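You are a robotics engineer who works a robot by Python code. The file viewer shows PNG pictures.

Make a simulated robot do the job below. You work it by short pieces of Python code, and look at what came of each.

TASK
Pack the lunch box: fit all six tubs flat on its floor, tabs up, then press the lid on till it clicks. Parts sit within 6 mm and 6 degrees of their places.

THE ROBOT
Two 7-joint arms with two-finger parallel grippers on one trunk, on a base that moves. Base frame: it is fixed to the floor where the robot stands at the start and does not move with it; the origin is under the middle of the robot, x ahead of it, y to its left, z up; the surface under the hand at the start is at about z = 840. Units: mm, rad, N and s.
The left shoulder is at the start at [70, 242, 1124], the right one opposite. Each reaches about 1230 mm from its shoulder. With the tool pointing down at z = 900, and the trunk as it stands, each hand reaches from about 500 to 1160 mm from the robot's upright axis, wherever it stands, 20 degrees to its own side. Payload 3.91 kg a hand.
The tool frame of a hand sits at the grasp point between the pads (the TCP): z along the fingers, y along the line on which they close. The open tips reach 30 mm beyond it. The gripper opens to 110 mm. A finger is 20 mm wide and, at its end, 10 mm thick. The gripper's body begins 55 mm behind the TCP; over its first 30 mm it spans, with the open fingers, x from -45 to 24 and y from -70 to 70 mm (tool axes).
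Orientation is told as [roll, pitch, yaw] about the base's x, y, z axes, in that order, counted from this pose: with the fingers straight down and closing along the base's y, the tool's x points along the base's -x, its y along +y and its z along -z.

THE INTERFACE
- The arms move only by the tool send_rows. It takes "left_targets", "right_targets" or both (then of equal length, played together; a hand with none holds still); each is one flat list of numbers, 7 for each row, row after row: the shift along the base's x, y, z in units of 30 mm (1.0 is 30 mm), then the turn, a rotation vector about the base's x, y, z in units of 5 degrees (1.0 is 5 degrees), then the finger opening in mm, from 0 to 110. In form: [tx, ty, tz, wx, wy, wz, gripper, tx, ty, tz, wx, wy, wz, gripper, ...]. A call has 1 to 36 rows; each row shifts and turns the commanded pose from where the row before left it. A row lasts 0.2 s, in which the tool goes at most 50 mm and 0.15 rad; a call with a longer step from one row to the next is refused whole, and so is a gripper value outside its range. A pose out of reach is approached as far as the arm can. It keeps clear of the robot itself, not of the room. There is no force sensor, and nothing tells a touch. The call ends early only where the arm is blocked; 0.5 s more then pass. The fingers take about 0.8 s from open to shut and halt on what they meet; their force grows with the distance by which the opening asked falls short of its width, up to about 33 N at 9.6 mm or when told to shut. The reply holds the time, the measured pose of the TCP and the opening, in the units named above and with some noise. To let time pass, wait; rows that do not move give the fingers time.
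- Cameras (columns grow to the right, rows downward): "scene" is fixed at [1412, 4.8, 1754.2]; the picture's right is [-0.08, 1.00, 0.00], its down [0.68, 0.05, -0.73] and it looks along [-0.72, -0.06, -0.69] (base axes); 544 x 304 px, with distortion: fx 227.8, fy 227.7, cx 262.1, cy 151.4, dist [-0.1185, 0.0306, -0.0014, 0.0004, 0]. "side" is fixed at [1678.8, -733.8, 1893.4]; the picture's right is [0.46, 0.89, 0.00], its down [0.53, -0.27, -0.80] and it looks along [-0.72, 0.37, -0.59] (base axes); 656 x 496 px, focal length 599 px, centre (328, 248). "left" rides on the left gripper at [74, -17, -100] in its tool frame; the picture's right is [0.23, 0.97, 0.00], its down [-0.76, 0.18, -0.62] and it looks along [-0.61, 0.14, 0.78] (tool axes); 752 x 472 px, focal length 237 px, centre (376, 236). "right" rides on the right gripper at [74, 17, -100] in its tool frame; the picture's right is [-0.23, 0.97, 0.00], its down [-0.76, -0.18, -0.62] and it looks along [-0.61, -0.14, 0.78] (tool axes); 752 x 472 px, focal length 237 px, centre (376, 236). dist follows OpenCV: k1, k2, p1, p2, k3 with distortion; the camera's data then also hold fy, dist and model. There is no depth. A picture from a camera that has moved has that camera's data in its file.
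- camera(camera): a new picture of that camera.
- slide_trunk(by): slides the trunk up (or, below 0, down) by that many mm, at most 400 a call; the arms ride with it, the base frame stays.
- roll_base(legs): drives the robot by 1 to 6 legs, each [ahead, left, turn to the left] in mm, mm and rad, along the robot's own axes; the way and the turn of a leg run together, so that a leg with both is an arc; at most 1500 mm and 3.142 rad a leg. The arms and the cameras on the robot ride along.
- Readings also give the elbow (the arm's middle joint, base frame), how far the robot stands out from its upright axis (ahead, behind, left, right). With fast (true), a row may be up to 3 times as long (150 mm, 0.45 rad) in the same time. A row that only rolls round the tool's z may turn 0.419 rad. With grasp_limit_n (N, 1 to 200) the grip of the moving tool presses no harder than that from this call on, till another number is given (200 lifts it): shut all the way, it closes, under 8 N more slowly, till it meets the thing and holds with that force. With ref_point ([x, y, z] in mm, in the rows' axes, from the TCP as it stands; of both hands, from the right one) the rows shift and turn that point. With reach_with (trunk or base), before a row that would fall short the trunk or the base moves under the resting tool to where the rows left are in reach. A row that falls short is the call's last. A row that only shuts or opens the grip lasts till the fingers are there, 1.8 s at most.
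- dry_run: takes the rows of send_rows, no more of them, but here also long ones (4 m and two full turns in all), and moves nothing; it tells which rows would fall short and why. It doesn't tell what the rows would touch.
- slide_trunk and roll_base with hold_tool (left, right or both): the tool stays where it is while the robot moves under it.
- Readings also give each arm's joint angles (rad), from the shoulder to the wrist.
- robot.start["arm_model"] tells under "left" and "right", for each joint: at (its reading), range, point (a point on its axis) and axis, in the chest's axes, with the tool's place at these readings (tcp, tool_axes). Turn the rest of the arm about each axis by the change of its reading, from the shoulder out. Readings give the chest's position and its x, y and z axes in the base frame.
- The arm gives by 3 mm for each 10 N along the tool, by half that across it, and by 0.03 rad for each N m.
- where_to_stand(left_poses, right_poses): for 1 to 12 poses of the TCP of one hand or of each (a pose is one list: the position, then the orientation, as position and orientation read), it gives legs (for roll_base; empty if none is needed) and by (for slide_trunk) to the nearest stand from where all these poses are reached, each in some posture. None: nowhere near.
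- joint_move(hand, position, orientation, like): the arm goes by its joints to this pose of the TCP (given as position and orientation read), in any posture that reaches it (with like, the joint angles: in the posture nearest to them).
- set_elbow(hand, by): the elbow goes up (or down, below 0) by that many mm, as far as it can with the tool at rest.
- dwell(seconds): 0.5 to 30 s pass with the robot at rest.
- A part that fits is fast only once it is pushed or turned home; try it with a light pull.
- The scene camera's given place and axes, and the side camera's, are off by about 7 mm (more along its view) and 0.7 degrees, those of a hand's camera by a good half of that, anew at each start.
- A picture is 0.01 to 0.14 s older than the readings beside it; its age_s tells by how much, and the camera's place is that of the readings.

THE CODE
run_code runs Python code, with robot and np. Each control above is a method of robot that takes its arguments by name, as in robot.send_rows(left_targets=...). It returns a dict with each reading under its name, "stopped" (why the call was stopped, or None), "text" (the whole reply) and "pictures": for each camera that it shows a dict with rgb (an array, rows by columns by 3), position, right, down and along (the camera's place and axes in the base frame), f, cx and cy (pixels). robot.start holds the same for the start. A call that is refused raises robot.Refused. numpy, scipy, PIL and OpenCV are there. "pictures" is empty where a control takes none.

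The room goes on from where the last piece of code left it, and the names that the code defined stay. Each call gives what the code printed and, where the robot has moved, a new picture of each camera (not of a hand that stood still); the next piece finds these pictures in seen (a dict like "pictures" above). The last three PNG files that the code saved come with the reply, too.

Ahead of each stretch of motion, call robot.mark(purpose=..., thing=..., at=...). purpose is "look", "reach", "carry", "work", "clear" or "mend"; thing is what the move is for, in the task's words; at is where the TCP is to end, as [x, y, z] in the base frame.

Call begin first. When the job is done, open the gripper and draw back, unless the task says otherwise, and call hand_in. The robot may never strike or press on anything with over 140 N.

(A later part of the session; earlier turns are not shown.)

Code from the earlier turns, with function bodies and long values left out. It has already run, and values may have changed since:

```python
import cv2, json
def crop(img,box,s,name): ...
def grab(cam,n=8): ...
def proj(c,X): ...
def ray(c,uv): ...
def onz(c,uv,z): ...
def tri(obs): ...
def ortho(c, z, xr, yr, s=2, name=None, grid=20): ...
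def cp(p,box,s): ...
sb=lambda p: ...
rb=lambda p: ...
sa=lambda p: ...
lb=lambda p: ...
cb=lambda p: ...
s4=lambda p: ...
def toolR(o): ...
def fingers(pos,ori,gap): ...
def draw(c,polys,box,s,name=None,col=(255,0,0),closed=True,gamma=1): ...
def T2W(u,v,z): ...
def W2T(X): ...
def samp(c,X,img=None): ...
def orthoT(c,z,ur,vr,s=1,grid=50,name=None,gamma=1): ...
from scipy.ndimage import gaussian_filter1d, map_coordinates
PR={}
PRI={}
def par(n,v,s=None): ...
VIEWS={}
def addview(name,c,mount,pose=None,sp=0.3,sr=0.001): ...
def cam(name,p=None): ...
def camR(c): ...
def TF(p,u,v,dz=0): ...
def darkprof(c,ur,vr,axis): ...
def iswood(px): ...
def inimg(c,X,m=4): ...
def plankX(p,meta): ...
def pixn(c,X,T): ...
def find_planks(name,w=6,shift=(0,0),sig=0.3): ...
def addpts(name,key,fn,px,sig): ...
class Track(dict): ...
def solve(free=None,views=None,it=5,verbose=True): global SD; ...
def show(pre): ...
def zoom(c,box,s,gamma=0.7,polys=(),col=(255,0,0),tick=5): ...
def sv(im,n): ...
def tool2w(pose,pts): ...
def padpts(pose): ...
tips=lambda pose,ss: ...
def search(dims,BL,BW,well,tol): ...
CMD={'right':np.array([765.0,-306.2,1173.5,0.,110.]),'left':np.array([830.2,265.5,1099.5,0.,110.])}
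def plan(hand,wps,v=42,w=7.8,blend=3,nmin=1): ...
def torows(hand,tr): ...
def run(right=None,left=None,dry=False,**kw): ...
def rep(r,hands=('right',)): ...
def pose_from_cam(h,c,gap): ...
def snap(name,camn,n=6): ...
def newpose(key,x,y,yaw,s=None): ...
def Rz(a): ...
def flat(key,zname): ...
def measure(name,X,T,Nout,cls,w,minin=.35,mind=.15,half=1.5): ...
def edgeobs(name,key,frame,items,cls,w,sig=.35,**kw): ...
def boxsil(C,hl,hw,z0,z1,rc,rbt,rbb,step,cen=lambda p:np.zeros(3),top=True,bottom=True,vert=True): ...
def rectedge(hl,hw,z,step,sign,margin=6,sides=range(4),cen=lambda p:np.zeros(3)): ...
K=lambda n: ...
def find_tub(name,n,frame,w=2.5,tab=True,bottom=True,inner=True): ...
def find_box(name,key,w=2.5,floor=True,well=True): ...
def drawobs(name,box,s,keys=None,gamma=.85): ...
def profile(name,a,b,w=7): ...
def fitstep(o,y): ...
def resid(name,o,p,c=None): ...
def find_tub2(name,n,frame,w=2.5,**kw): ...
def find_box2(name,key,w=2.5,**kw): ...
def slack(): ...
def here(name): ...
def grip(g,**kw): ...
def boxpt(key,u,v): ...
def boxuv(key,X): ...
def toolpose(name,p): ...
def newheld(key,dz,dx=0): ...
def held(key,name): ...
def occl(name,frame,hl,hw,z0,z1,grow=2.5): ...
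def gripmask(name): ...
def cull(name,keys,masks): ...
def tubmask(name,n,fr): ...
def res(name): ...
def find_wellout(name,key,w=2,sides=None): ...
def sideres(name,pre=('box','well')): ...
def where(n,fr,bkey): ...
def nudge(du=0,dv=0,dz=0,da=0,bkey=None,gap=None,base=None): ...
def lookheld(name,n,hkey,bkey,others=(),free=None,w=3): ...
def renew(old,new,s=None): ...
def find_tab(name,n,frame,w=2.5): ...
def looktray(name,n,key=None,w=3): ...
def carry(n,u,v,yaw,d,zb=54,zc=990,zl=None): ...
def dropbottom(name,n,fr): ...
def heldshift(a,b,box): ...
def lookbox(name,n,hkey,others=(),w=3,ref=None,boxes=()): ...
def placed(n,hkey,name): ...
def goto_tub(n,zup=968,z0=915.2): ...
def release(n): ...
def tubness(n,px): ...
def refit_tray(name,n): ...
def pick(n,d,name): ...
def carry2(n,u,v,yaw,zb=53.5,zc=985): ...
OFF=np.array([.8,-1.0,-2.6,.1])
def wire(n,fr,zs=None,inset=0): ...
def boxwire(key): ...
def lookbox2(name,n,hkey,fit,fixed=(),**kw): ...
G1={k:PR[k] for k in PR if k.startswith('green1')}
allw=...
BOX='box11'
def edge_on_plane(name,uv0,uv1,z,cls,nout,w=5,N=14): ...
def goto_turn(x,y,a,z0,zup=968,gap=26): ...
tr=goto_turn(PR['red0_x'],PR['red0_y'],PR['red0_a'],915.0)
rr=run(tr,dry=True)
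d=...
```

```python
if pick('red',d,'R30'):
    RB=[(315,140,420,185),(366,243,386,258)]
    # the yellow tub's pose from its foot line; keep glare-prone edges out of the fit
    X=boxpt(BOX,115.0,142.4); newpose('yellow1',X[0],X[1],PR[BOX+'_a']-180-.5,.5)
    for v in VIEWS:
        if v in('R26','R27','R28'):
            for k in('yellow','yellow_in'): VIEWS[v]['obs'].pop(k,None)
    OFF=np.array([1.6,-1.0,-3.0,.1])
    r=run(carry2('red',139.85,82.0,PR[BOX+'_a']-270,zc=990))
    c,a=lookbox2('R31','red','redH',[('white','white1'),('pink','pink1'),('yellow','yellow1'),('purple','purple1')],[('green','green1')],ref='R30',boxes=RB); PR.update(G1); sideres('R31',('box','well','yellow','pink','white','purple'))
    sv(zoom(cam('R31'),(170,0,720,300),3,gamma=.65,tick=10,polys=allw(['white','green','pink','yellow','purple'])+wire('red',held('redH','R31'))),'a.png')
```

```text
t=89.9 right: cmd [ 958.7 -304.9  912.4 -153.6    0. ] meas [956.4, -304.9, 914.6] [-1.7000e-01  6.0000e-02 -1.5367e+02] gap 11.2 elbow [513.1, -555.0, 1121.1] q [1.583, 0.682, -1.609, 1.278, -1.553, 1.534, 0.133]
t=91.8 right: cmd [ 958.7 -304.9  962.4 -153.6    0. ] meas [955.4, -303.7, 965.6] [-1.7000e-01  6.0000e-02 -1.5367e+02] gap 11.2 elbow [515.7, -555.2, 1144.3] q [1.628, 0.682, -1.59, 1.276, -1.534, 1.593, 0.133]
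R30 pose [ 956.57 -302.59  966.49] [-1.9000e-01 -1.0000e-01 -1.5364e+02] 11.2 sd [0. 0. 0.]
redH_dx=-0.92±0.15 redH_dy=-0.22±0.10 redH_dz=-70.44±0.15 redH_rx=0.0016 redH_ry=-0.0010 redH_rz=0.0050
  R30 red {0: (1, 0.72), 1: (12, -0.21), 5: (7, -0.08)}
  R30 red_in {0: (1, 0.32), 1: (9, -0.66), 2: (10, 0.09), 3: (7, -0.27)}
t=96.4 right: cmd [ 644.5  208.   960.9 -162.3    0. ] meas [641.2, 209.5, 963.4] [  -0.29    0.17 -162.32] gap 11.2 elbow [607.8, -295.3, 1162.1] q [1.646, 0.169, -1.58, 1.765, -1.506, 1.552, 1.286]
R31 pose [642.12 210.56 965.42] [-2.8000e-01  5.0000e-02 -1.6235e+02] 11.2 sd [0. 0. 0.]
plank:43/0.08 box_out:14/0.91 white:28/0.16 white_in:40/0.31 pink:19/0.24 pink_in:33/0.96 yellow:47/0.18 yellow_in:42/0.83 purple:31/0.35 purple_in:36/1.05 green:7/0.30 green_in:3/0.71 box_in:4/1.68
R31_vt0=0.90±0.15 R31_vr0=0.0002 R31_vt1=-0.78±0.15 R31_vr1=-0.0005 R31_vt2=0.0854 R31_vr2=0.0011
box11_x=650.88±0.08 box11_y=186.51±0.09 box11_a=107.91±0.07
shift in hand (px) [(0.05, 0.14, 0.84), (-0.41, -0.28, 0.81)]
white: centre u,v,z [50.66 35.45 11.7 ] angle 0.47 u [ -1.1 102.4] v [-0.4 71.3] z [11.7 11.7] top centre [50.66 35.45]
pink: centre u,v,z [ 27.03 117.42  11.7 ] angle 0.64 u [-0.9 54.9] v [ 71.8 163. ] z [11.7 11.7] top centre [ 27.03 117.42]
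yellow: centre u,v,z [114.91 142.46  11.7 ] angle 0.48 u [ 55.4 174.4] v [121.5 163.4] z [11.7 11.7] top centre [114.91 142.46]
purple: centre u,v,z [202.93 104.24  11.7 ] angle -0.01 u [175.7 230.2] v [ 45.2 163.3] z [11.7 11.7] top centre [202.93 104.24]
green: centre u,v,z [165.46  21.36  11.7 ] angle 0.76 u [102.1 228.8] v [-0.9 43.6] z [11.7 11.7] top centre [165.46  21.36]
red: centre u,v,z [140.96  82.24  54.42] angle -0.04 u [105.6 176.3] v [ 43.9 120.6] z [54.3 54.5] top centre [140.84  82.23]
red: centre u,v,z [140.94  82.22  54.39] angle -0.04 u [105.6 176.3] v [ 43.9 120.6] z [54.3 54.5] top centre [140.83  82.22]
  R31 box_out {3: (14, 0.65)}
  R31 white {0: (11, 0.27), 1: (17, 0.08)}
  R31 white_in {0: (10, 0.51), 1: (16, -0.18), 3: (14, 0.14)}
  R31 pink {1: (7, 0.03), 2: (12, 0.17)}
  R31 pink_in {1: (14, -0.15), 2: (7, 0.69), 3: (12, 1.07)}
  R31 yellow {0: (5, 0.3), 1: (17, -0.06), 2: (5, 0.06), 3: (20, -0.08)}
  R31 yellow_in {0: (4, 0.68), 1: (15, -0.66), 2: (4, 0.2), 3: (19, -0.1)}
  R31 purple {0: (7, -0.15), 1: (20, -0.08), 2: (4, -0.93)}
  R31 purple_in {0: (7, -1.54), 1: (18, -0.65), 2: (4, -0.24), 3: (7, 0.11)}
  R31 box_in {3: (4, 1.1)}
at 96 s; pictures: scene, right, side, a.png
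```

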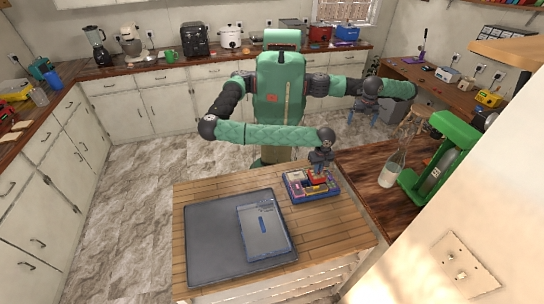

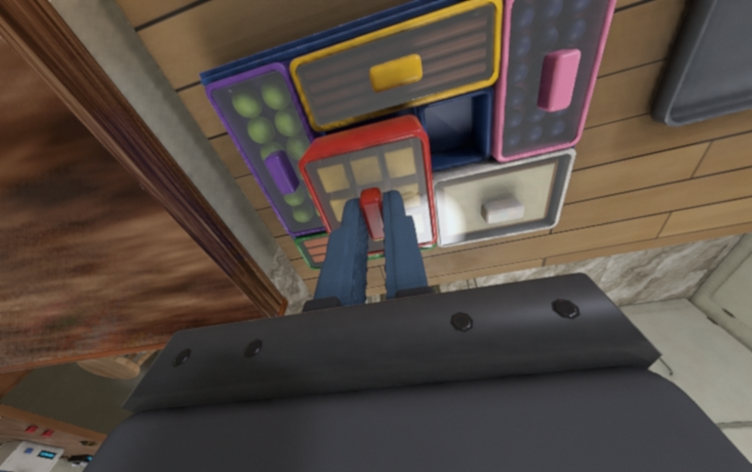

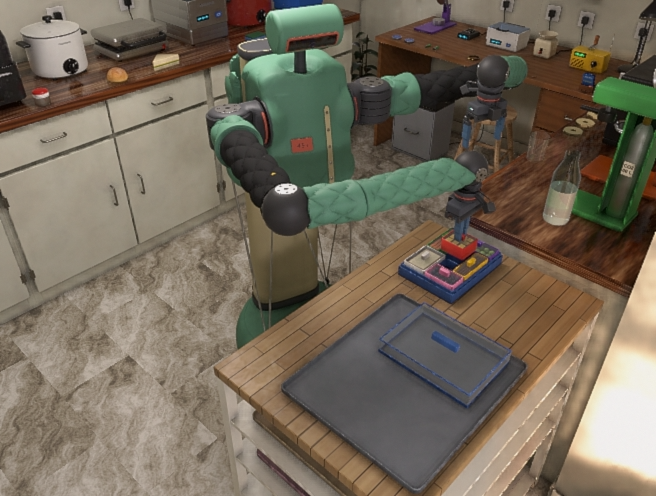

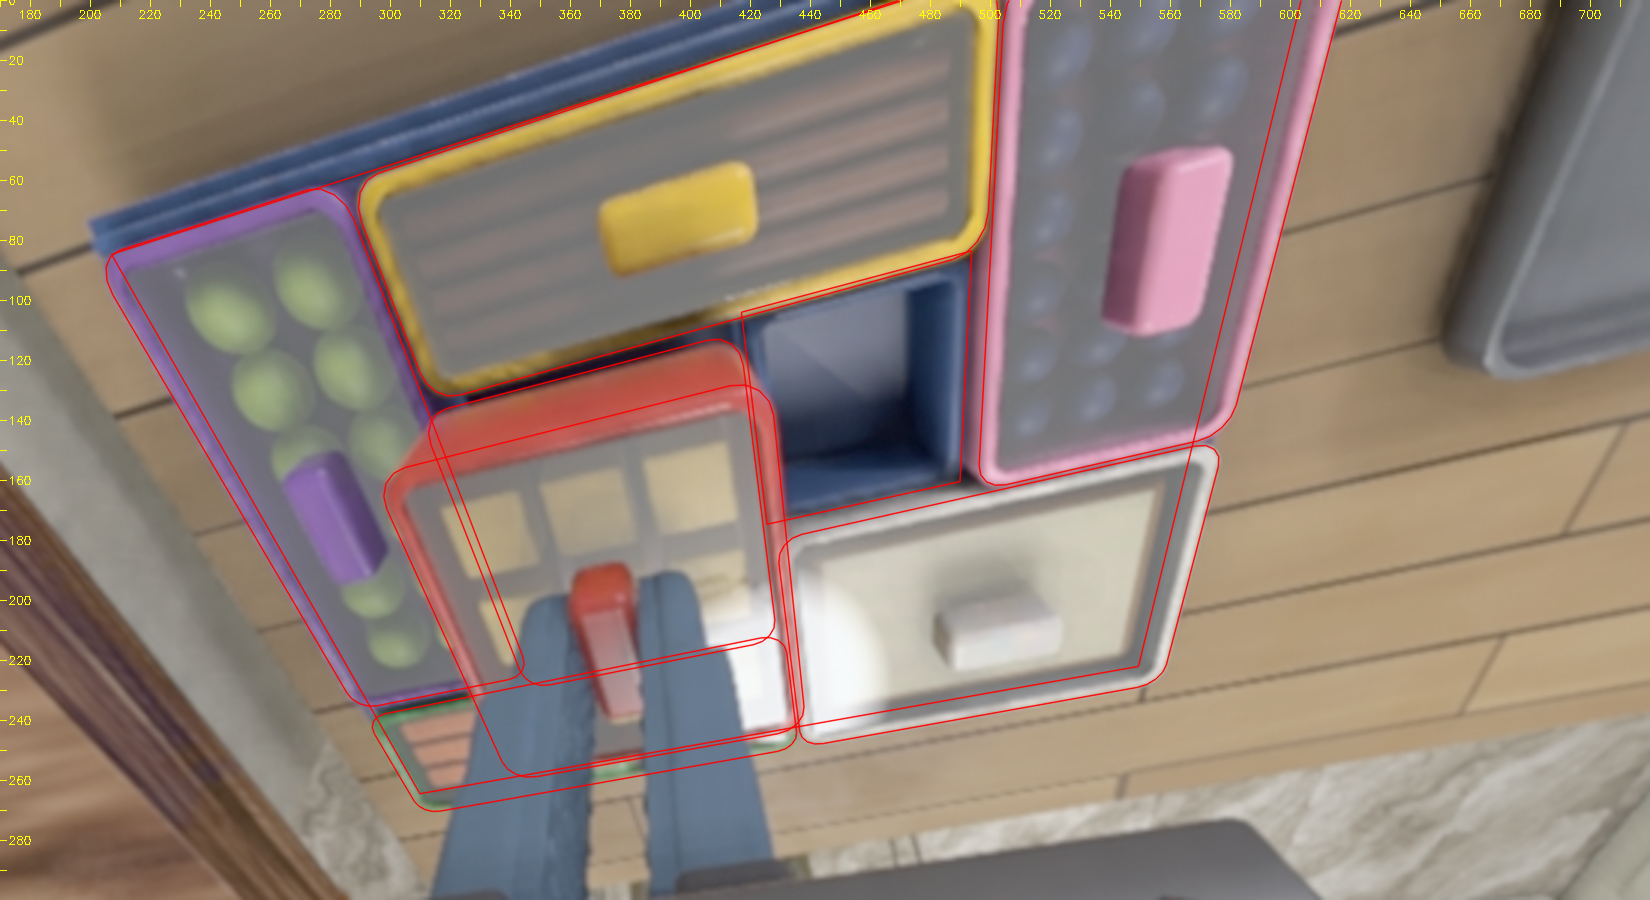

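```python
robot.mark(purpose='carry',thing='red tub',at=[643,209,944])
q=nudge(139.3-c[0],82.2-c[1],-1.5,-a+.1); q2=q.copy(); q2[2]=CMD['right'][2]+(35-c[2])
r=run(plan('right',[(*q,2.2),(*q2,5)],blend=2))
renew(BOX,'box12',.5); BOX='box12'; PRI['box12_a']=(PR['box12_a'],.15)
c,a=lookbox2('R32','red','redH',[('white','white1'),('pink','pink1'),('yellow','yellow1'),('purple','purple1')],[('green','green1')],ref='R31',boxes=RB); PR.update(G1)
```

```text
t=97.8 right: cmd [ 644.9  206.4  941.5 -162.2    0. ] meas [641.6, 207.5, 942.5] [-2.9000e-01  6.0000e-02 -1.6243e+02] gap 11.2 elbow [609.1, -297.6, 1151.8] q [1.627, 0.171, -1.597, 1.768, -1.529, 1.534, 1.288]
R32 pose [643.25 208.02 945.4 ] [-3.1000e-01  7.0000e-02 -1.6229e+02] 11.2 sd [0. 0. 0.]
plank:34/0.10 box_out:13/1.01 box_in:4/2.07 white:28/0.35 white_in:45/0.31 pink:19/0.20 pink_in:32/0.84 yellow:31/0.10 yellow_in:41/0.84 purple:32/0.37 purple_in:37/1.21 green:7/0.26 green_in:4/1.28
R32_vt0=-0.0121 R32_vr0=0.0003 R32_vt1=0.0010 R32_vr1=-0.0005 R32_vt2=1.23±0.06 R32_vr2=0.0025
box12_x=650.90±0.20 box12_y=186.52±0.48 box12_a=108.02±0.12
shift in hand (px) [(-0.04, 0.02, 0.97), (1.32, -0.64, 0.6)]
white: centre u,v,z [50.76 35.28 11.7 ] angle 0.35 u [ -0.9 102.4] v [-0.5 71. ] z [11.7 11.7] top centre [50.76 35.28]
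pink: centre u,v,z [ 26.94 117.21  11.7 ] angle 0.5 u [-0.9 54.8] v [ 71.7 162.7] z [11.7 11.7] top centre [ 26.94 117.21]
yellow: centre u,v,z [114.77 142.43  11.7 ] angle 0.4 u [ 55.3 174.3] v [121.6 163.3] z [11.7 11.7] top centre [114.77 142.43]
purple: centre u,v,z [202.82 104.38  11.7 ] angle -0.08 u [175.5 230.2] v [ 45.3 163.5] z [11.7 11.7] top centre [202.82 104.38]
green: centre u,v,z [165.35  21.38  11.7 ] angle 0.52 u [102.1 228.6] v [-0.6 43.3] z [11.7 11.7] top centre [165.35  21.38]
red: centre u,v,z [139.36  81.5   33.98] angle -0.15 u [103.9 174.8] v [ 43.1 119.9] z [33.9 34.1] top centre [139.26  81.48]
red: centre u,v,z [139.36  81.49  33.97] angle -0.15 u [103.9 174.8] v [ 43.1 119.9] z [33.9 34.1] top centre [139.27  81.47]
at 98 s; pictures: scene, right, side
```

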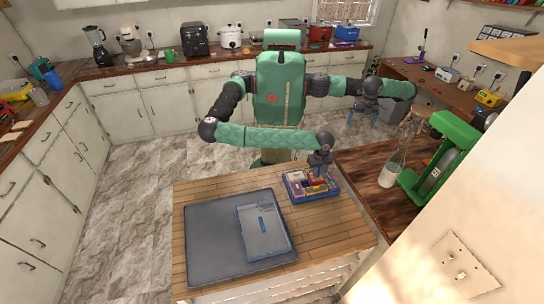

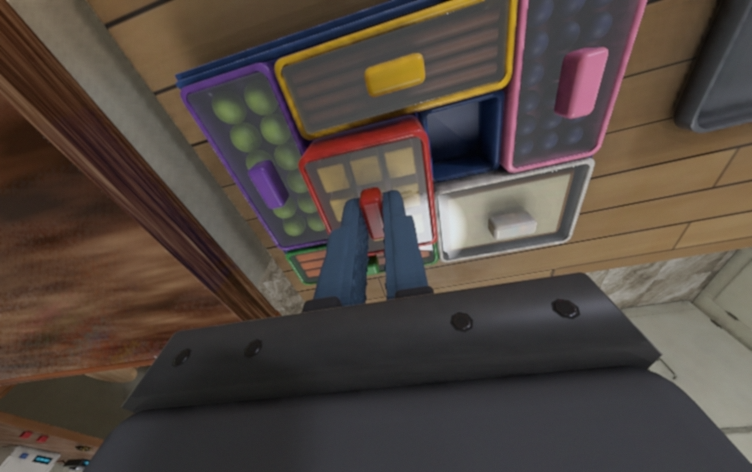

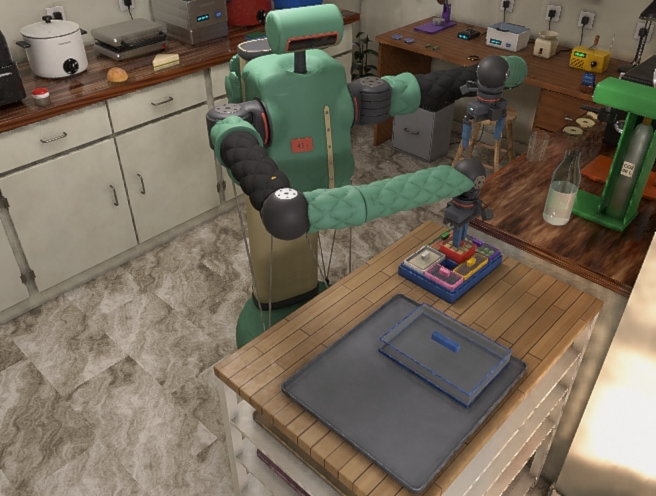

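```python
robot.mark(purpose='carry',thing='red tub',at=[643,208,922])
q=nudge(139.3-c[0],82.1-c[1],14-c[2],0); q2=q.copy(); q2[2]-=3.3
r=run(plan('right',[(*q,8),(*q2,4)],blend=2))
c,a=lookbox2('R33','red','redH',[('white','white1'),('pink','pink1'),('yellow','yellow1'),('purple','purple1')],[('green','green1')],ref='R31',boxes=RB); PR.update(G1)
placed('red','redH','R33')
sv(zoom(cam('R14'),(420,20,752,320),5,gamma=.8,tick=10),'a.png'); sv(zoom(cam('R29'),(0,0,260,330),5,gamma=.8,tick=10),'b.png'); sv(zoom(cam('R1'),(420,0,752,300),5,gamma=.8,tick=10),'c.png')
```

```text
t=99.3 right: cmd [ 645.5  206.5  918.3 -162.2    0. ] meas [642.2, 209.0, 918.6] [-2.3000e-01  6.0000e-02 -1.6232e+02] gap 11.2 elbow [609.4, -298.0, 1136.9] q [1.606, 0.169, -1.616, 1.766, -1.553, 1.517, 1.288]
R33 pose [642.82 207.66 922.7 ] [-2.0000e-01 -3.0000e-02 -1.6243e+02] 11.2 sd [0. 0. 0.]
plank:21/0.09 well_in:4/0.20 white:28/0.13 white_in:51/0.47 pink:18/0.19 pink_in:30/0.60 yellow:30/0.12 yellow_in:24/1.05 purple:31/0.36 purple_in:44/0.80 green:8/0.27 green_in:7/1.84
R33_vt0=-0.77±0.09 R33_vr0=0.0019 R33_vt1=-0.99±0.08 R33_vr1=0.0003 R33_vt2=0.41±0.04 R33_vr2=-0.0006
box12_x=651.28±0.14 box12_y=185.82±0.11 box12_a=107.99±0.12
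shift in hand (px) [(0.05, 0.26, 0.59), (0.09, 5.11, 0.6)]
white: centre u,v,z [51.53 35.17 11.7 ] angle 0.36 u [-1.000e-01  1.032e+02] v [-0.6 70.9] z [11.7 11.7] top centre [51.53 35.17]
pink: centre u,v,z [ 27.73 117.09  11.7 ] angle 0.51 u [-0.1 55.5] v [ 71.5 162.6] z [11.7 11.7] top centre [ 27.73 117.09]
yellow: centre u,v,z [115.58 142.3   11.7 ] angle 0.45 u [ 56.1 175.1] v [121.4 163.2] z [11.7 11.7] top centre [115.58 142.3 ]
purple: centre u,v,z [203.58 104.21  11.7 ] angle 0.01 u [176.3 230.8] v [ 45.2 163.3] z [11.7 11.7] top centre [203.58 104.21]
green: centre u,v,z [166.13  21.82  11.7 ] angle 0.24 u [103.  229.3] v [ 0.2 43.5] z [11.7 11.7] top centre [166.13  21.82]
red: centre u,v,z [140.17  82.37  11.2 ] angle -0.1 u [104.7 175.6] v [ 44.  120.7] z [11.1 11.3] top centre [140.12  82.36]
red: centre u,v,z [140.16  82.46  11.18] angle -0.11 u [104.7 175.6] v [ 44.1 120.8] z [11.1 11.2] top centre [140.12  82.44]
at 99 s; pictures: scene, right, side, a.png, b.png, c.png
```

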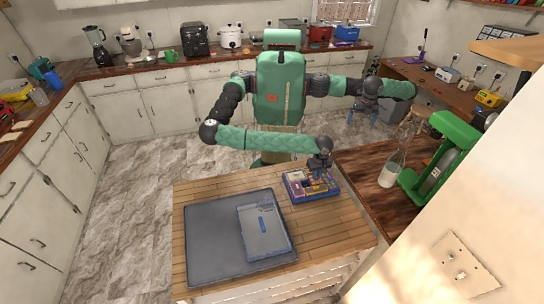

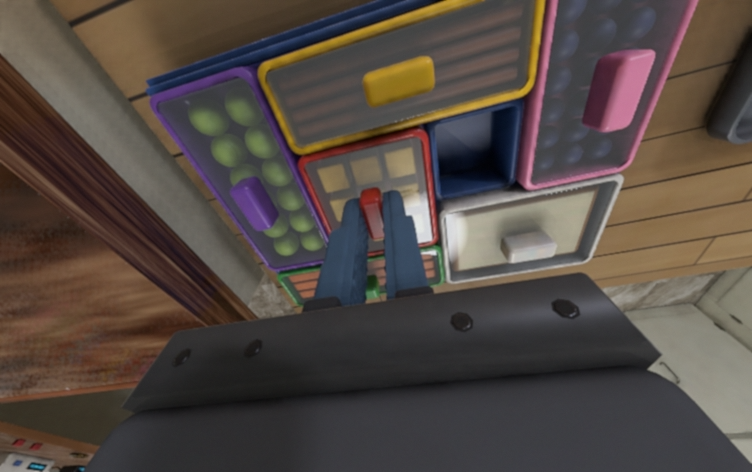

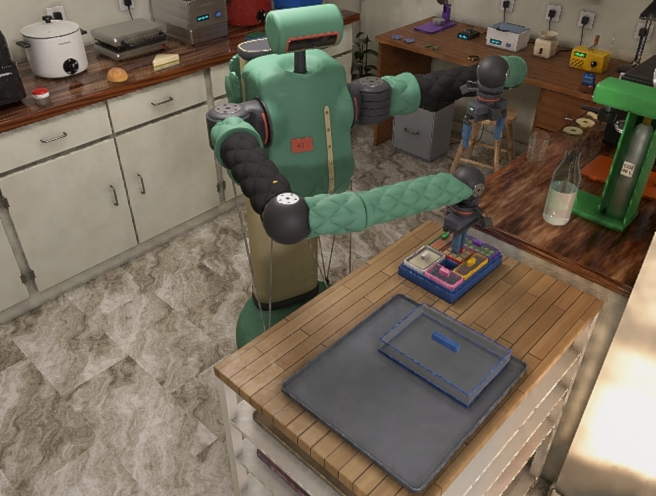

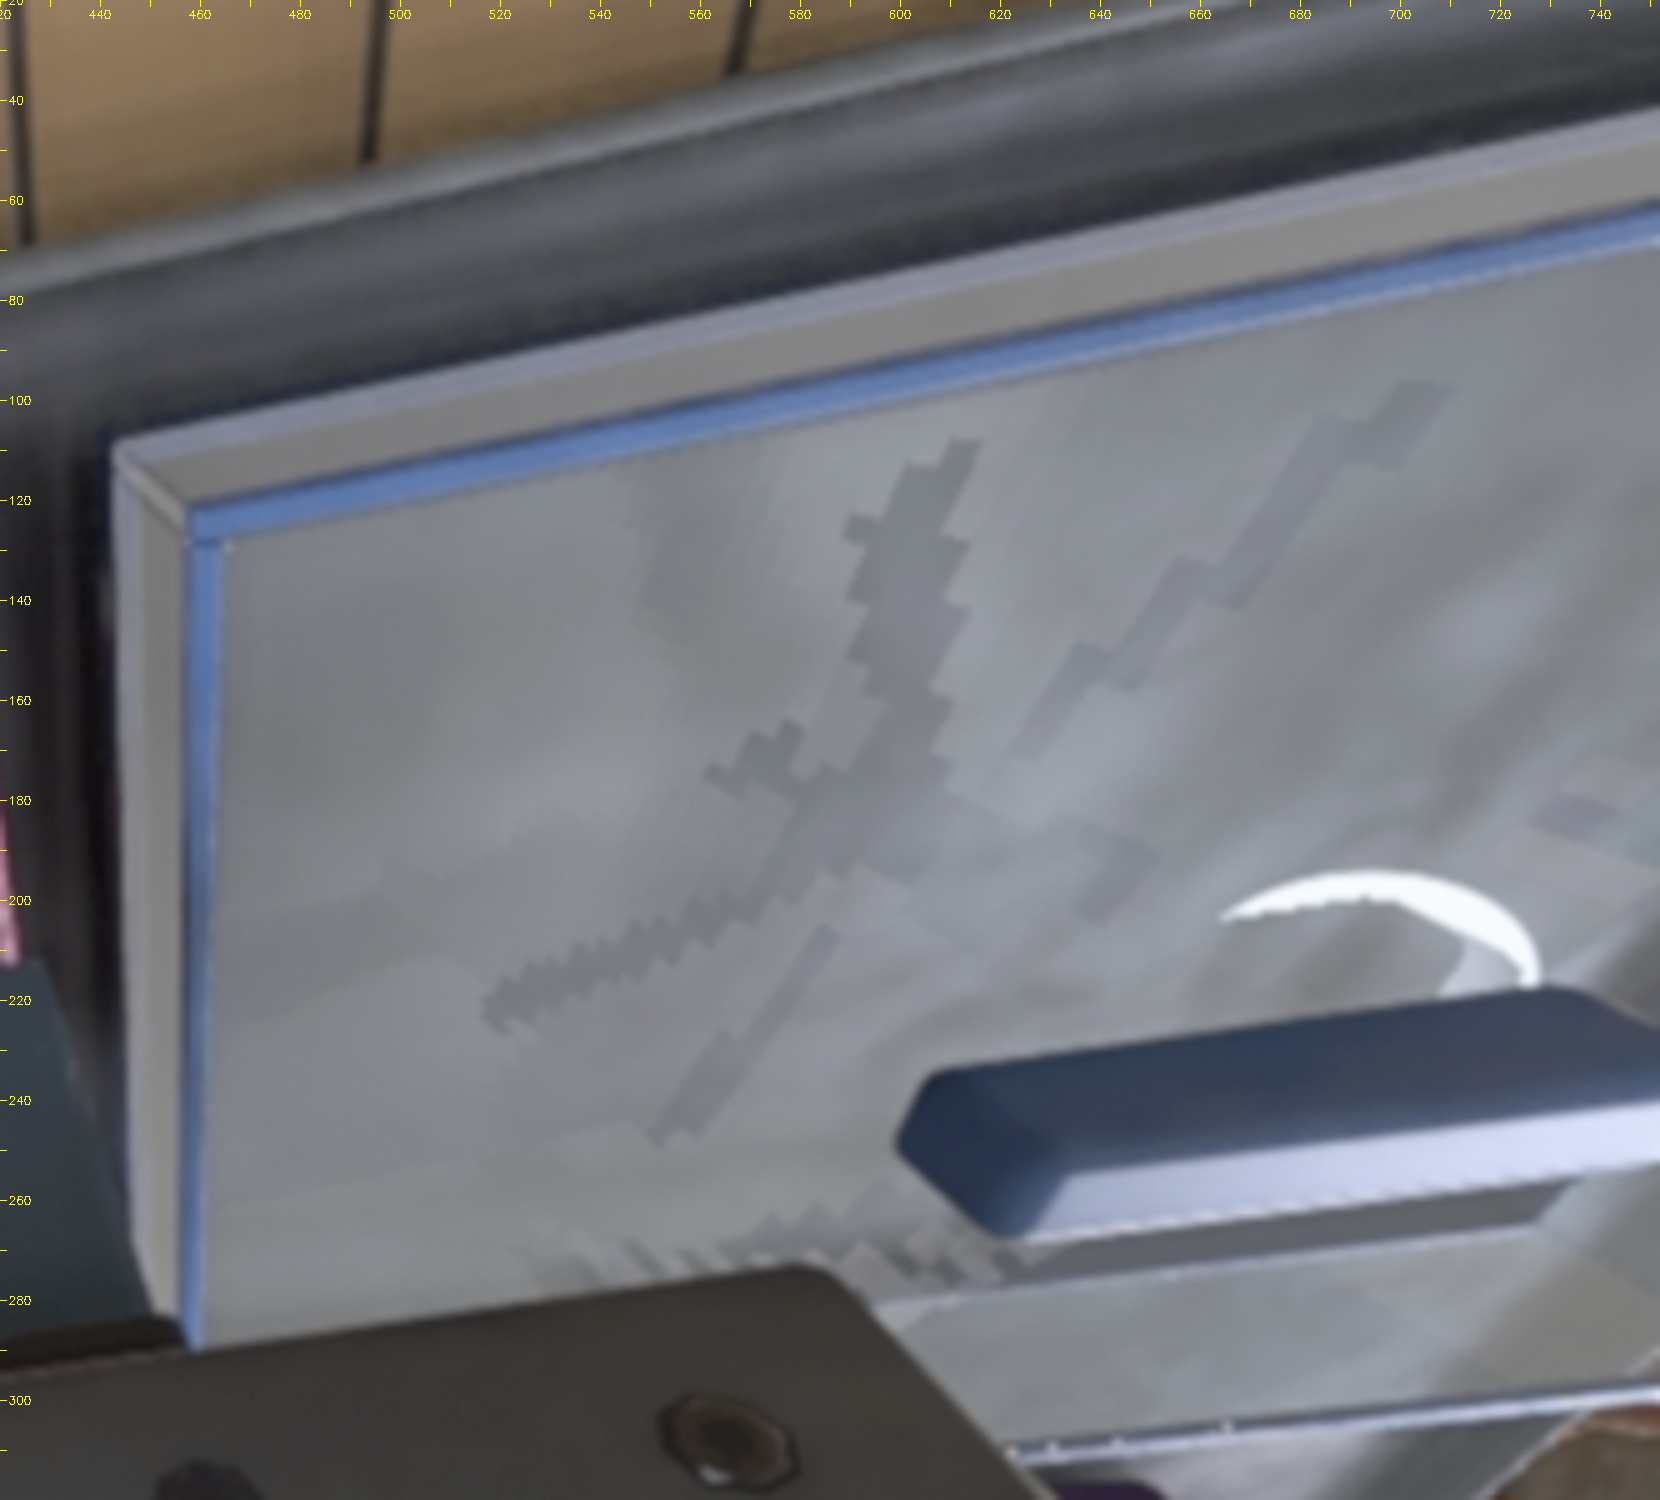

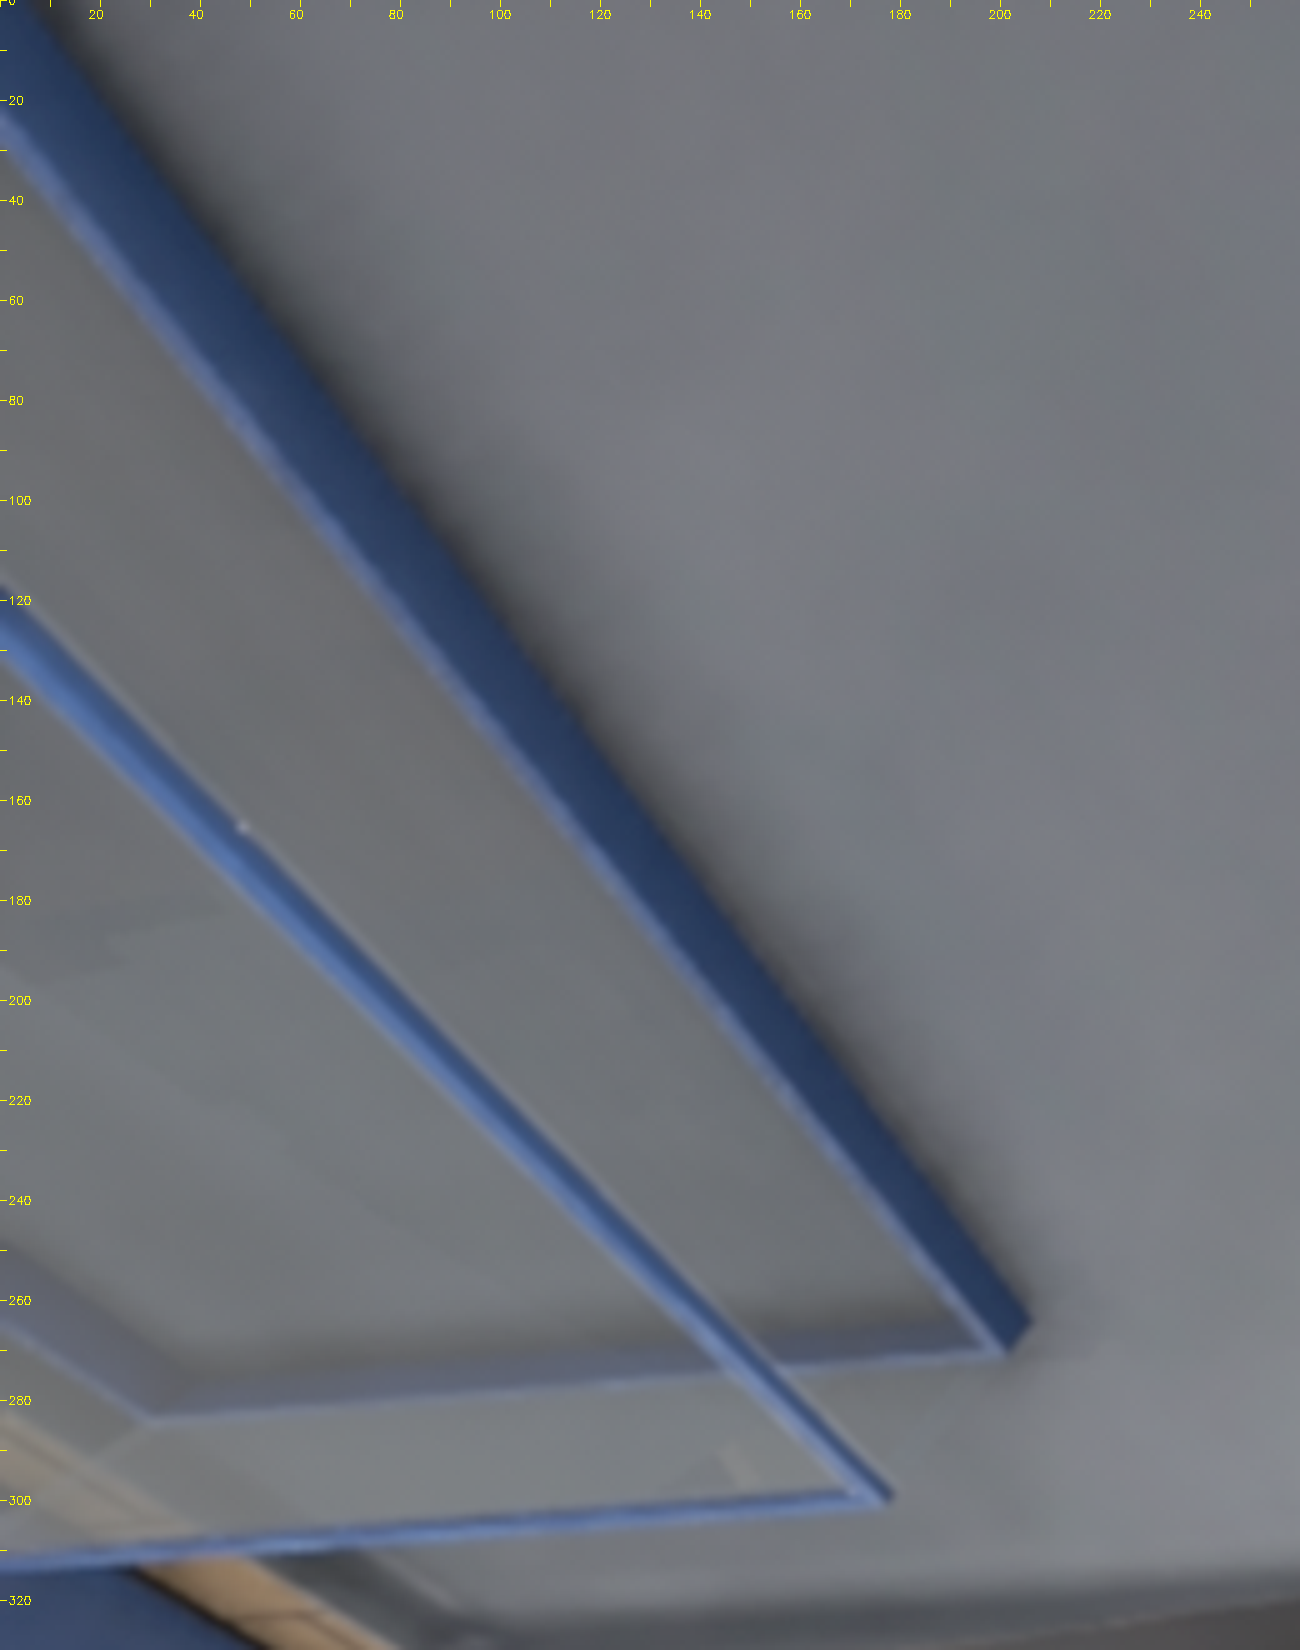

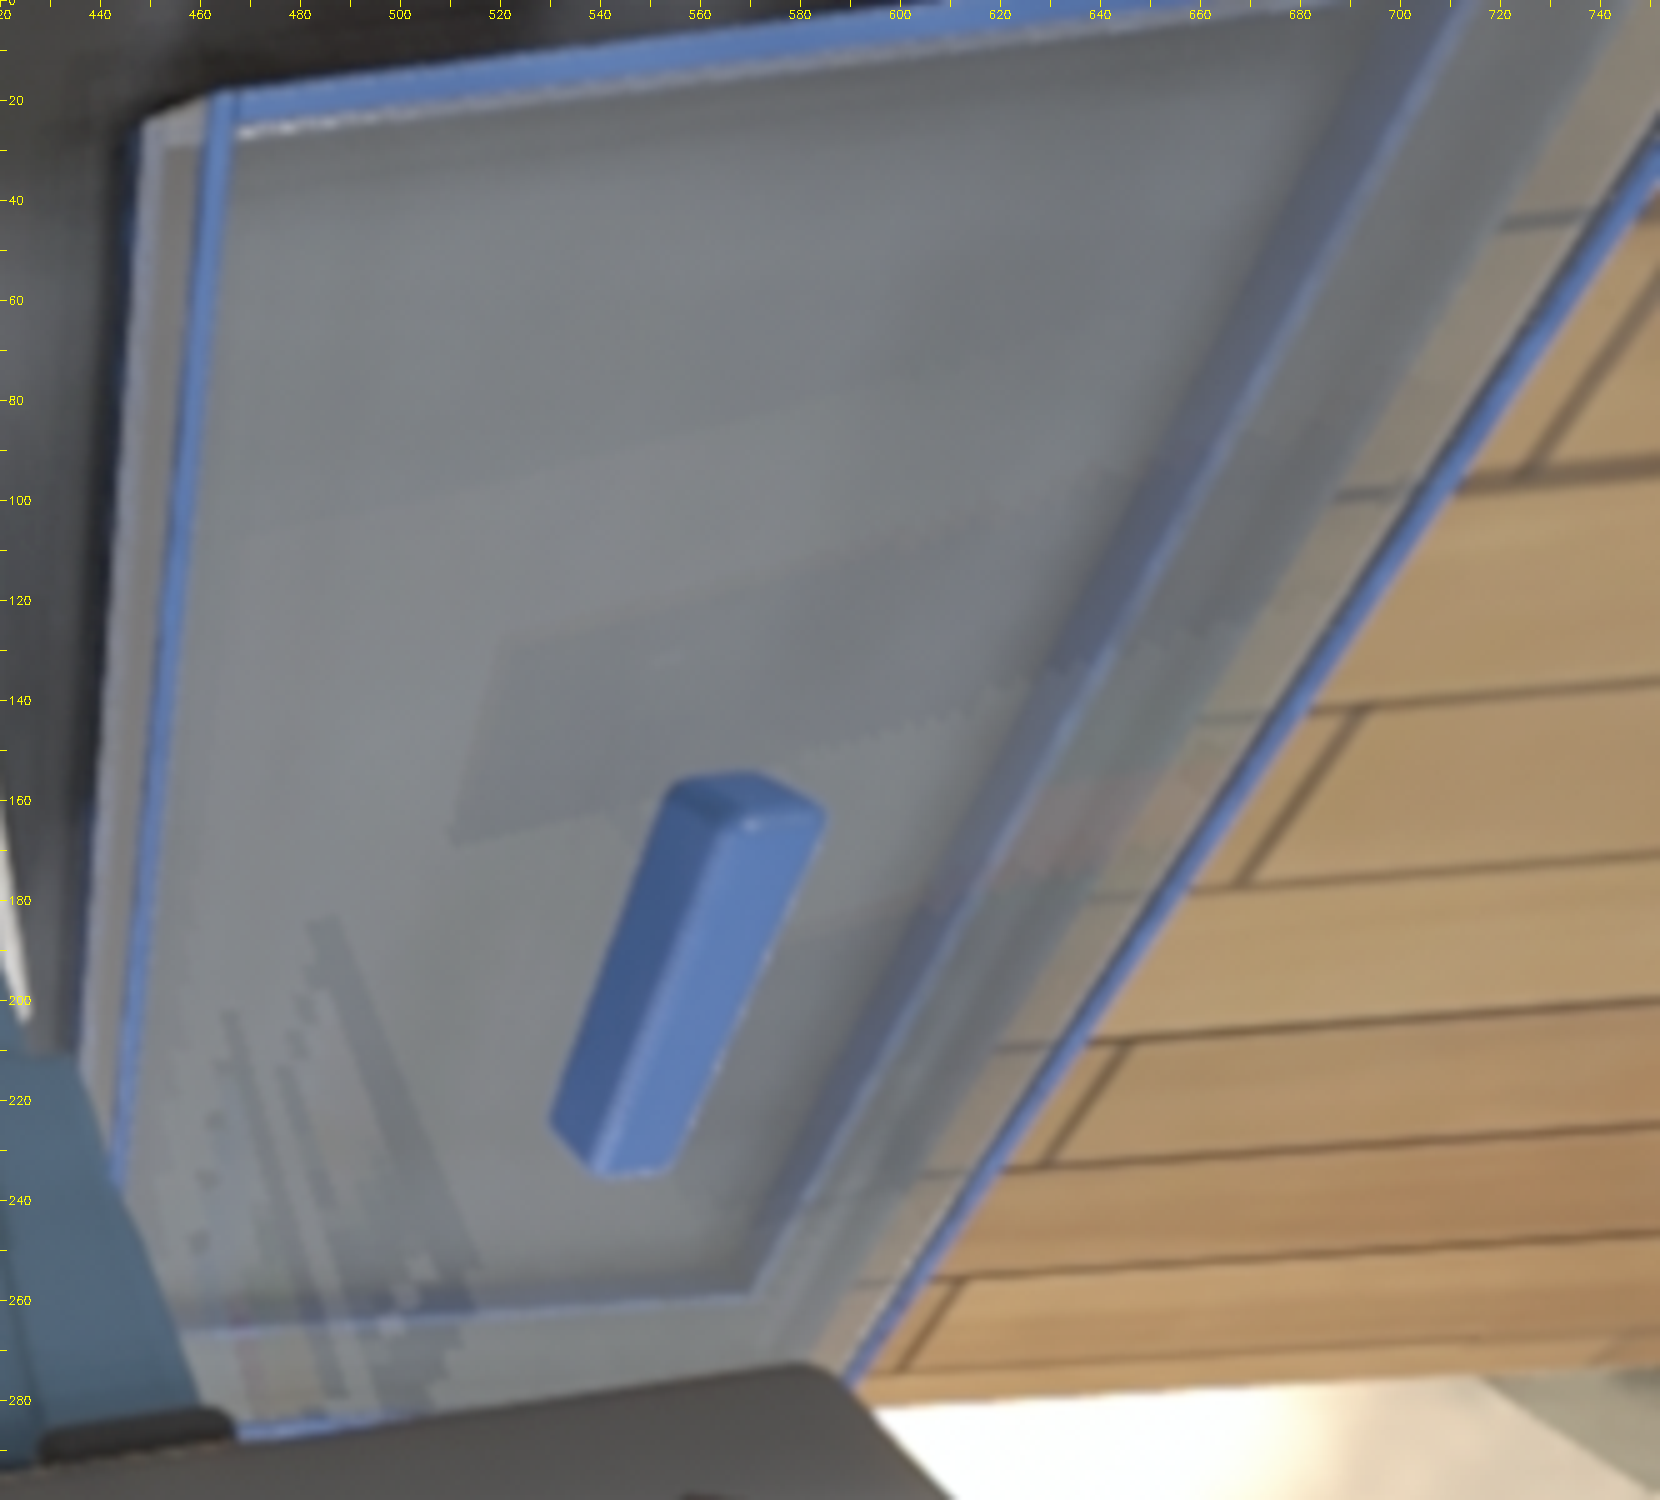

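```python
X=T2W(-330,864,0); newpose('lid0',X[0],X[1],19.2)
for n,v,s in [('LL',244,5),('LW',176,5),('LH',41,4),('hL',70,4),('hW',12,1),('hH',16,3),('hz',1.5,1.5),('hr',1.5,.7)]: par(n,v,s)
def find_ridge(name,key,frame,items,w,sig=.4,minc=10):
    c=cam(name); f=VIEWS[name]['f']
    def allX(p):
        o,R=frame(p); return o+np.vstack([it[0](p) for it in items])@R.T
    o,R=frame(PR); cnt=[len(it[0](PR)) for it in items]; T=np.repeat([it[1] for it in items],cnt,0)@R.T; X=allX(PR)
    ok=inimg(c,X,7); a=proj(c,X); n=pixn(c,X,T); t=np.c_[n[:,1],-n[:,0]]; off=np.arange(-w-8,w+8.01,.25); s=np.linspace(-2,2,5)
    G=(a[:,None,None]+off[None,:,None,None]*n[:,None,None]+s[None,None,:,None]*t[:,None,None]-.5).astype(np.float32)
    G[~ok]=0
    pr=cv2.remap(f,G[...,0].reshape(len(X),-1),G[...,1].reshape(len(X),-1),cv2.INTER_CUBIC).reshape(len(X),len(off),5,3).mean(2)
    B=gaussian_filter1d(pr[...,2]-pr[...,0],1.5,axis=1); keep=[];px=[]
    for i in np.where(ok)[0]:
        b=B[i]; j=32+np.argmax(b[32:-32]); 
        if j in(32,len(b)-33): continue
        lo,hi=np.min(b[j-30:j]),np.min(b[j:j+30])
        if b[j]-max(lo,hi)<minc: continue
        l=j; 
        while l>0 and b[l]>(b[j]+lo)/2: l-=1
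        h=j
        while h<len(b)-1 and b[h]>(b[j]+hi)/2: h+=1
        xl=off[l]+.25*((b[j]+lo)/2-b[l])/(b[l+1]-b[l]); xh=off[h]-.25*((b[j]+hi)/2-b[h])/(b[h-1]-b[h])
        if xh-xl>11: continue
        keep.append(i); px.append(a[i]+(xl+xh)/2*n[i])
    keep=np.array(keep,int)
    if len(keep)<3: VIEWS[name]['obs'].pop(key,None); return 0
    VIEWS[name]['obs'][key]=dict(fn=lambda p:allX(p)[keep],px=np.array(px),n=n[keep],sig=sig,ids=np.repeat(np.arange(len(items)),cnt)[keep]); return len(keep)
def find_lid(name,frame,w=4,handle=True):
    o,R=frame(PR); C=R.T@(cam(name)['position']-o)
    a=find_ridge(name,'lid_top',frame,rectedge(lambda p:p['LL']/2,lambda p:p['LW']/2,K('LH'),10,1,8),w)
    b=handle and edgeobs(name,'lid_h',frame,boxsil(C,lambda p:p['hL']/2,lambda p:p['hW']/2,lambda p:p['LH']+p['hz'],lambda p:p['LH']+p['hz']+p['hH'],K('hr'),K('hr'),lambda p:0,5),'blue',w,sig=.4,minin=.25,mind=.2)
    if VIEWS[name]['pose'] is not None: cull(name,['lid*'],gripmask(name))
    return a,b
LV=['S','S2','R0','L0','R1','R2','R14','R19','R29']
for w in(6,4,2.5,2):
    print([find_lid(v,flat('lid0','zt'),w if v[0]!='S' else min(w,2.5)) for v in LV])
    solve(free=lambda x:x.startswith(('lid0','LL','LW','LH','hL','hW','hH','hz','hr')),views=LV,verbose=False)
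for m in('lid0','LL','LW','LH','h'): show(m)
for v in LV: sideres(v,('lid',))
# bottom band, from its near corner in the last tray view
cc=cam('R29'); o,R=flat('lid0','zt')(PR)
print('foot corner',R.T@(onz(cc,[(206.5,264)],PR['zt'])[0]-o),'band top corner by z',[np.round(R.T@(onz(cc,[(201.5,271)],PR['zt']+z)[0]-o),1) for z in(6,7,8,9,10)])
print('box outer rim',PR['BL']+2*PR['bt'],PR['BW']+2*PR['bt'],'body',PR['BL']+2*(PR['bt']+PR['be']),PR['BW']+2*(PR['bt']+PR['be']),'ledge',PR['zl'],'rim',PR['zr'])
```

```text
[(57, 36), (57, 36), (51, 35), (61, 35), (46, 36), (25, 16), (31, 30), (20, 0), (26, 0)]
[(59, 34), (58, 34), (51, 34), (61, 34), (45, 34), (25, 26), (29, 19), (21, 0), (26, 0)]
[(59, 34), (58, 34), (51, 34), (61, 34), (45, 34), (25, 26), (29, 19), (21, 0), (26, 0)]
[(59, 34), (58, 34), (51, 34), (61, 34), (45, 34), (25, 26), (29, 19), (21, 0), (26, 0)]
lid0_x=923.30±0.05 lid0_y=-40.05±0.03 lid0_a=19.63±0.02
LL=243.88±0.11
LW=176.04±0.06
LH=42.81±0.03
hL=67.51±0.24 hW=13.58±0.27 hH=16.92±0.15 hz=2.35±0.15 hr=0.58±0.42
  S lid_top {0: (16, -0.15), 1: (6, 0.1), 2: (15, 0.28), 3: (22, -0.18)}
  S lid_h {0: (2, 0.35), 1: (3, 0.35), 2: (12, -0.27), 3: (2, 0.84), 4: (3, 0.01), 5: (12, 0.02)}
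  S2 lid_top {0: (16, -0.16), 1: (8, 0.06), 2: (12, 0.2), 3: (22, -0.22)}
  S2 lid_h {0: (2, -0.13), 1: (3, 0.5), 2: (12, -0.1), 3: (2, 0.54), 4: (3, -0.01), 5: (12, 0.0)}
  R0 lid_top {0: (6, -0.04), 1: (22, 0.02), 2: (16, -0.19), 3: (4, -0.02)}
  R0 lid_h {0: (2, 0.15), 1: (12, 0.24), 2: (3, 0.04), 3: (2, 0.3), 4: (12, -0.16), 5: (3, 0.06)}
  L0 lid_top {0: (9, -0.05), 1: (18, -0.42), 2: (12, 0.05), 3: (19, 0.39)}
  L0 lid_h {0: (2, 0.49), 1: (3, -0.24), 2: (12, -0.44), 3: (2, 0.11), 4: (3, -0.4), 5: (12, -0.28)}
  R1 lid_top {1: (20, -0.11), 2: (6, 0.03), 3: (12, 0.3)}
  R1 lid_h {0: (2, 0.3), 1: (12, -0.42), 2: (3, -0.41), 3: (2, 0.11), 4: (12, 0.17), 5: (3, 0.61)}
  R2 lid_top {1: (10, 0.16), 3: (13, 0.42)}
  R2 lid_h {1: (11, 0.19), 2: (3, -0.19), 3: (2, 0.47), 4: (9, -0.12)}
  R14 lid_top {1: (10, 0.3), 2: (8, -0.34), 3: (7, -0.62)}
  R14 lid_h {1: (1, 0.62), 2: (12, 0.09), 3: (2, -0.21), 4: (3, -0.1), 5: (1, 0.78)}
  R19 lid_top {2: (8, 0.57), 3: (13, -0.78)}
  R29 lid_top {2: (14, -0.04), 3: (12, -0.38)}
foot corner [-123.17318556  -87.86937324    0.        ] band top corner by z [array([-126.2,  -84.7,    6. ]), array([-125.3,  -85.9,    7. ]), array([-124.4,  -87.1,    8. ]), array([-123.5,  -88.2,    9. ]), array([-122.6,  -89.4,   10. ])]
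box outer rim 238.34951955451936 170.37720162681515 body 247.71572320015213 179.74340527244792 ledge 33.16152909821484 rim 40.03816180998598
at 99 s; pictures: none, as the robot has not moved
```

```python
OFF=np.array([1.3,-1.0,-3.2,.1])
zl0=PR['zt']+PR['LH']+PR['hz']+1.6+PR['fz']; print(zl0)
release('red'); robot.mark(purpose='reach',thing='lid',at=[923,-40,922])
r=run(goto_turn(PR['lid0_x'],PR['lid0_y'],PR['lid0_a']-180,zl0,zup=970,gap=30))
snap('R34','right'); find_planks('R34',3); cull('R34',['plank'],gripmask('R34')+[occl('R34',flat('lid0','zt'),124,90,0,45)])
for w in(3,2):
    print(find_lid('R34',flat('lid0','zt'),w)); solve(free=lambda x:x.startswith(('R34_','lid0')),verbose=False)
res('R34'); sideres('R34',('lid',)); show('R34_'); show('lid0')
o,R=toolpose('R34',PR); dl=R.T@(flat('lid0','zt')(PR)[0]-o); print('lid in tool',np.round(dl,2),'dyaw',PR['lid0_a']-180-np.degrees(np.arctan2(R[1,0],R[0,0])),'tips above lid',-dl[2]-PR['LH']-PR['hz']-PR['fz'])
snap('S3','side',8); sv(zoom(cam('S3'),(385,215,515,315),10,gamma=.85,tick=10),'a.png'); sv(drawobs('R34',(100,0,752,330),2),'b.png')
```

```text
922.8363652496625
t=100.2 right: cmd [ 645.5  206.5  918.3 -162.2   23. ] meas [642.6, 208.7, 919.0] [-6.0000e-02 -1.7000e-01 -1.6232e+02] gap 23.3 elbow [609.4, -298.0, 1136.9] q [1.606, 0.169, -1.616, 1.763, -1.552, 1.518, 1.285]
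t=104.0 right: cmd [ 924.6  -41.   919.6 -160.3   30. ] meas [921.3, -40.2, 921.1] [-1.1000e-01 -1.1000e-01 -1.6014e+02] gap 30.1 elbow [584.6, -421.7, 1131.9] q [1.59, 0.401, -1.609, 1.325, -1.548, 1.539, 0.578]
R34 pose [922.75 -40.41 922.17] [-1.5000e-01 -2.5000e-01 -1.6025e+02] 30.1 sd [0. 0. 0.]
(31, 33)
(31, 33)
plank:54/0.22 lid_top:29/0.10 lid_h:33/1.27
  R34 lid_top {1: (15, -0.05), 3: (14, 0.05)}
  R34 lid_h {0: (2, -0.23), 1: (3, -0.4), 2: (12, -0.91), 3: (2, 0.74), 4: (3, -0.49), 5: (11, -1.19)}
R34_vt0=0.16±0.09 R34_vr0=0.0003 R34_vt1=0.42±0.12 R34_vr1=-0.0025 R34_vt2=0.28±0.08 R34_vr2=0.0021
lid0_x=923.32±0.03 lid0_y=-40.03±0.03 lid0_a=19.64±0.02
lid in tool [ -1.4    0.32 -76.32] dyaw 0.06929584935048183 tips above lid 0.9529894236542056
at 104 s; pictures: scene, right, side, a.png, b.png
```

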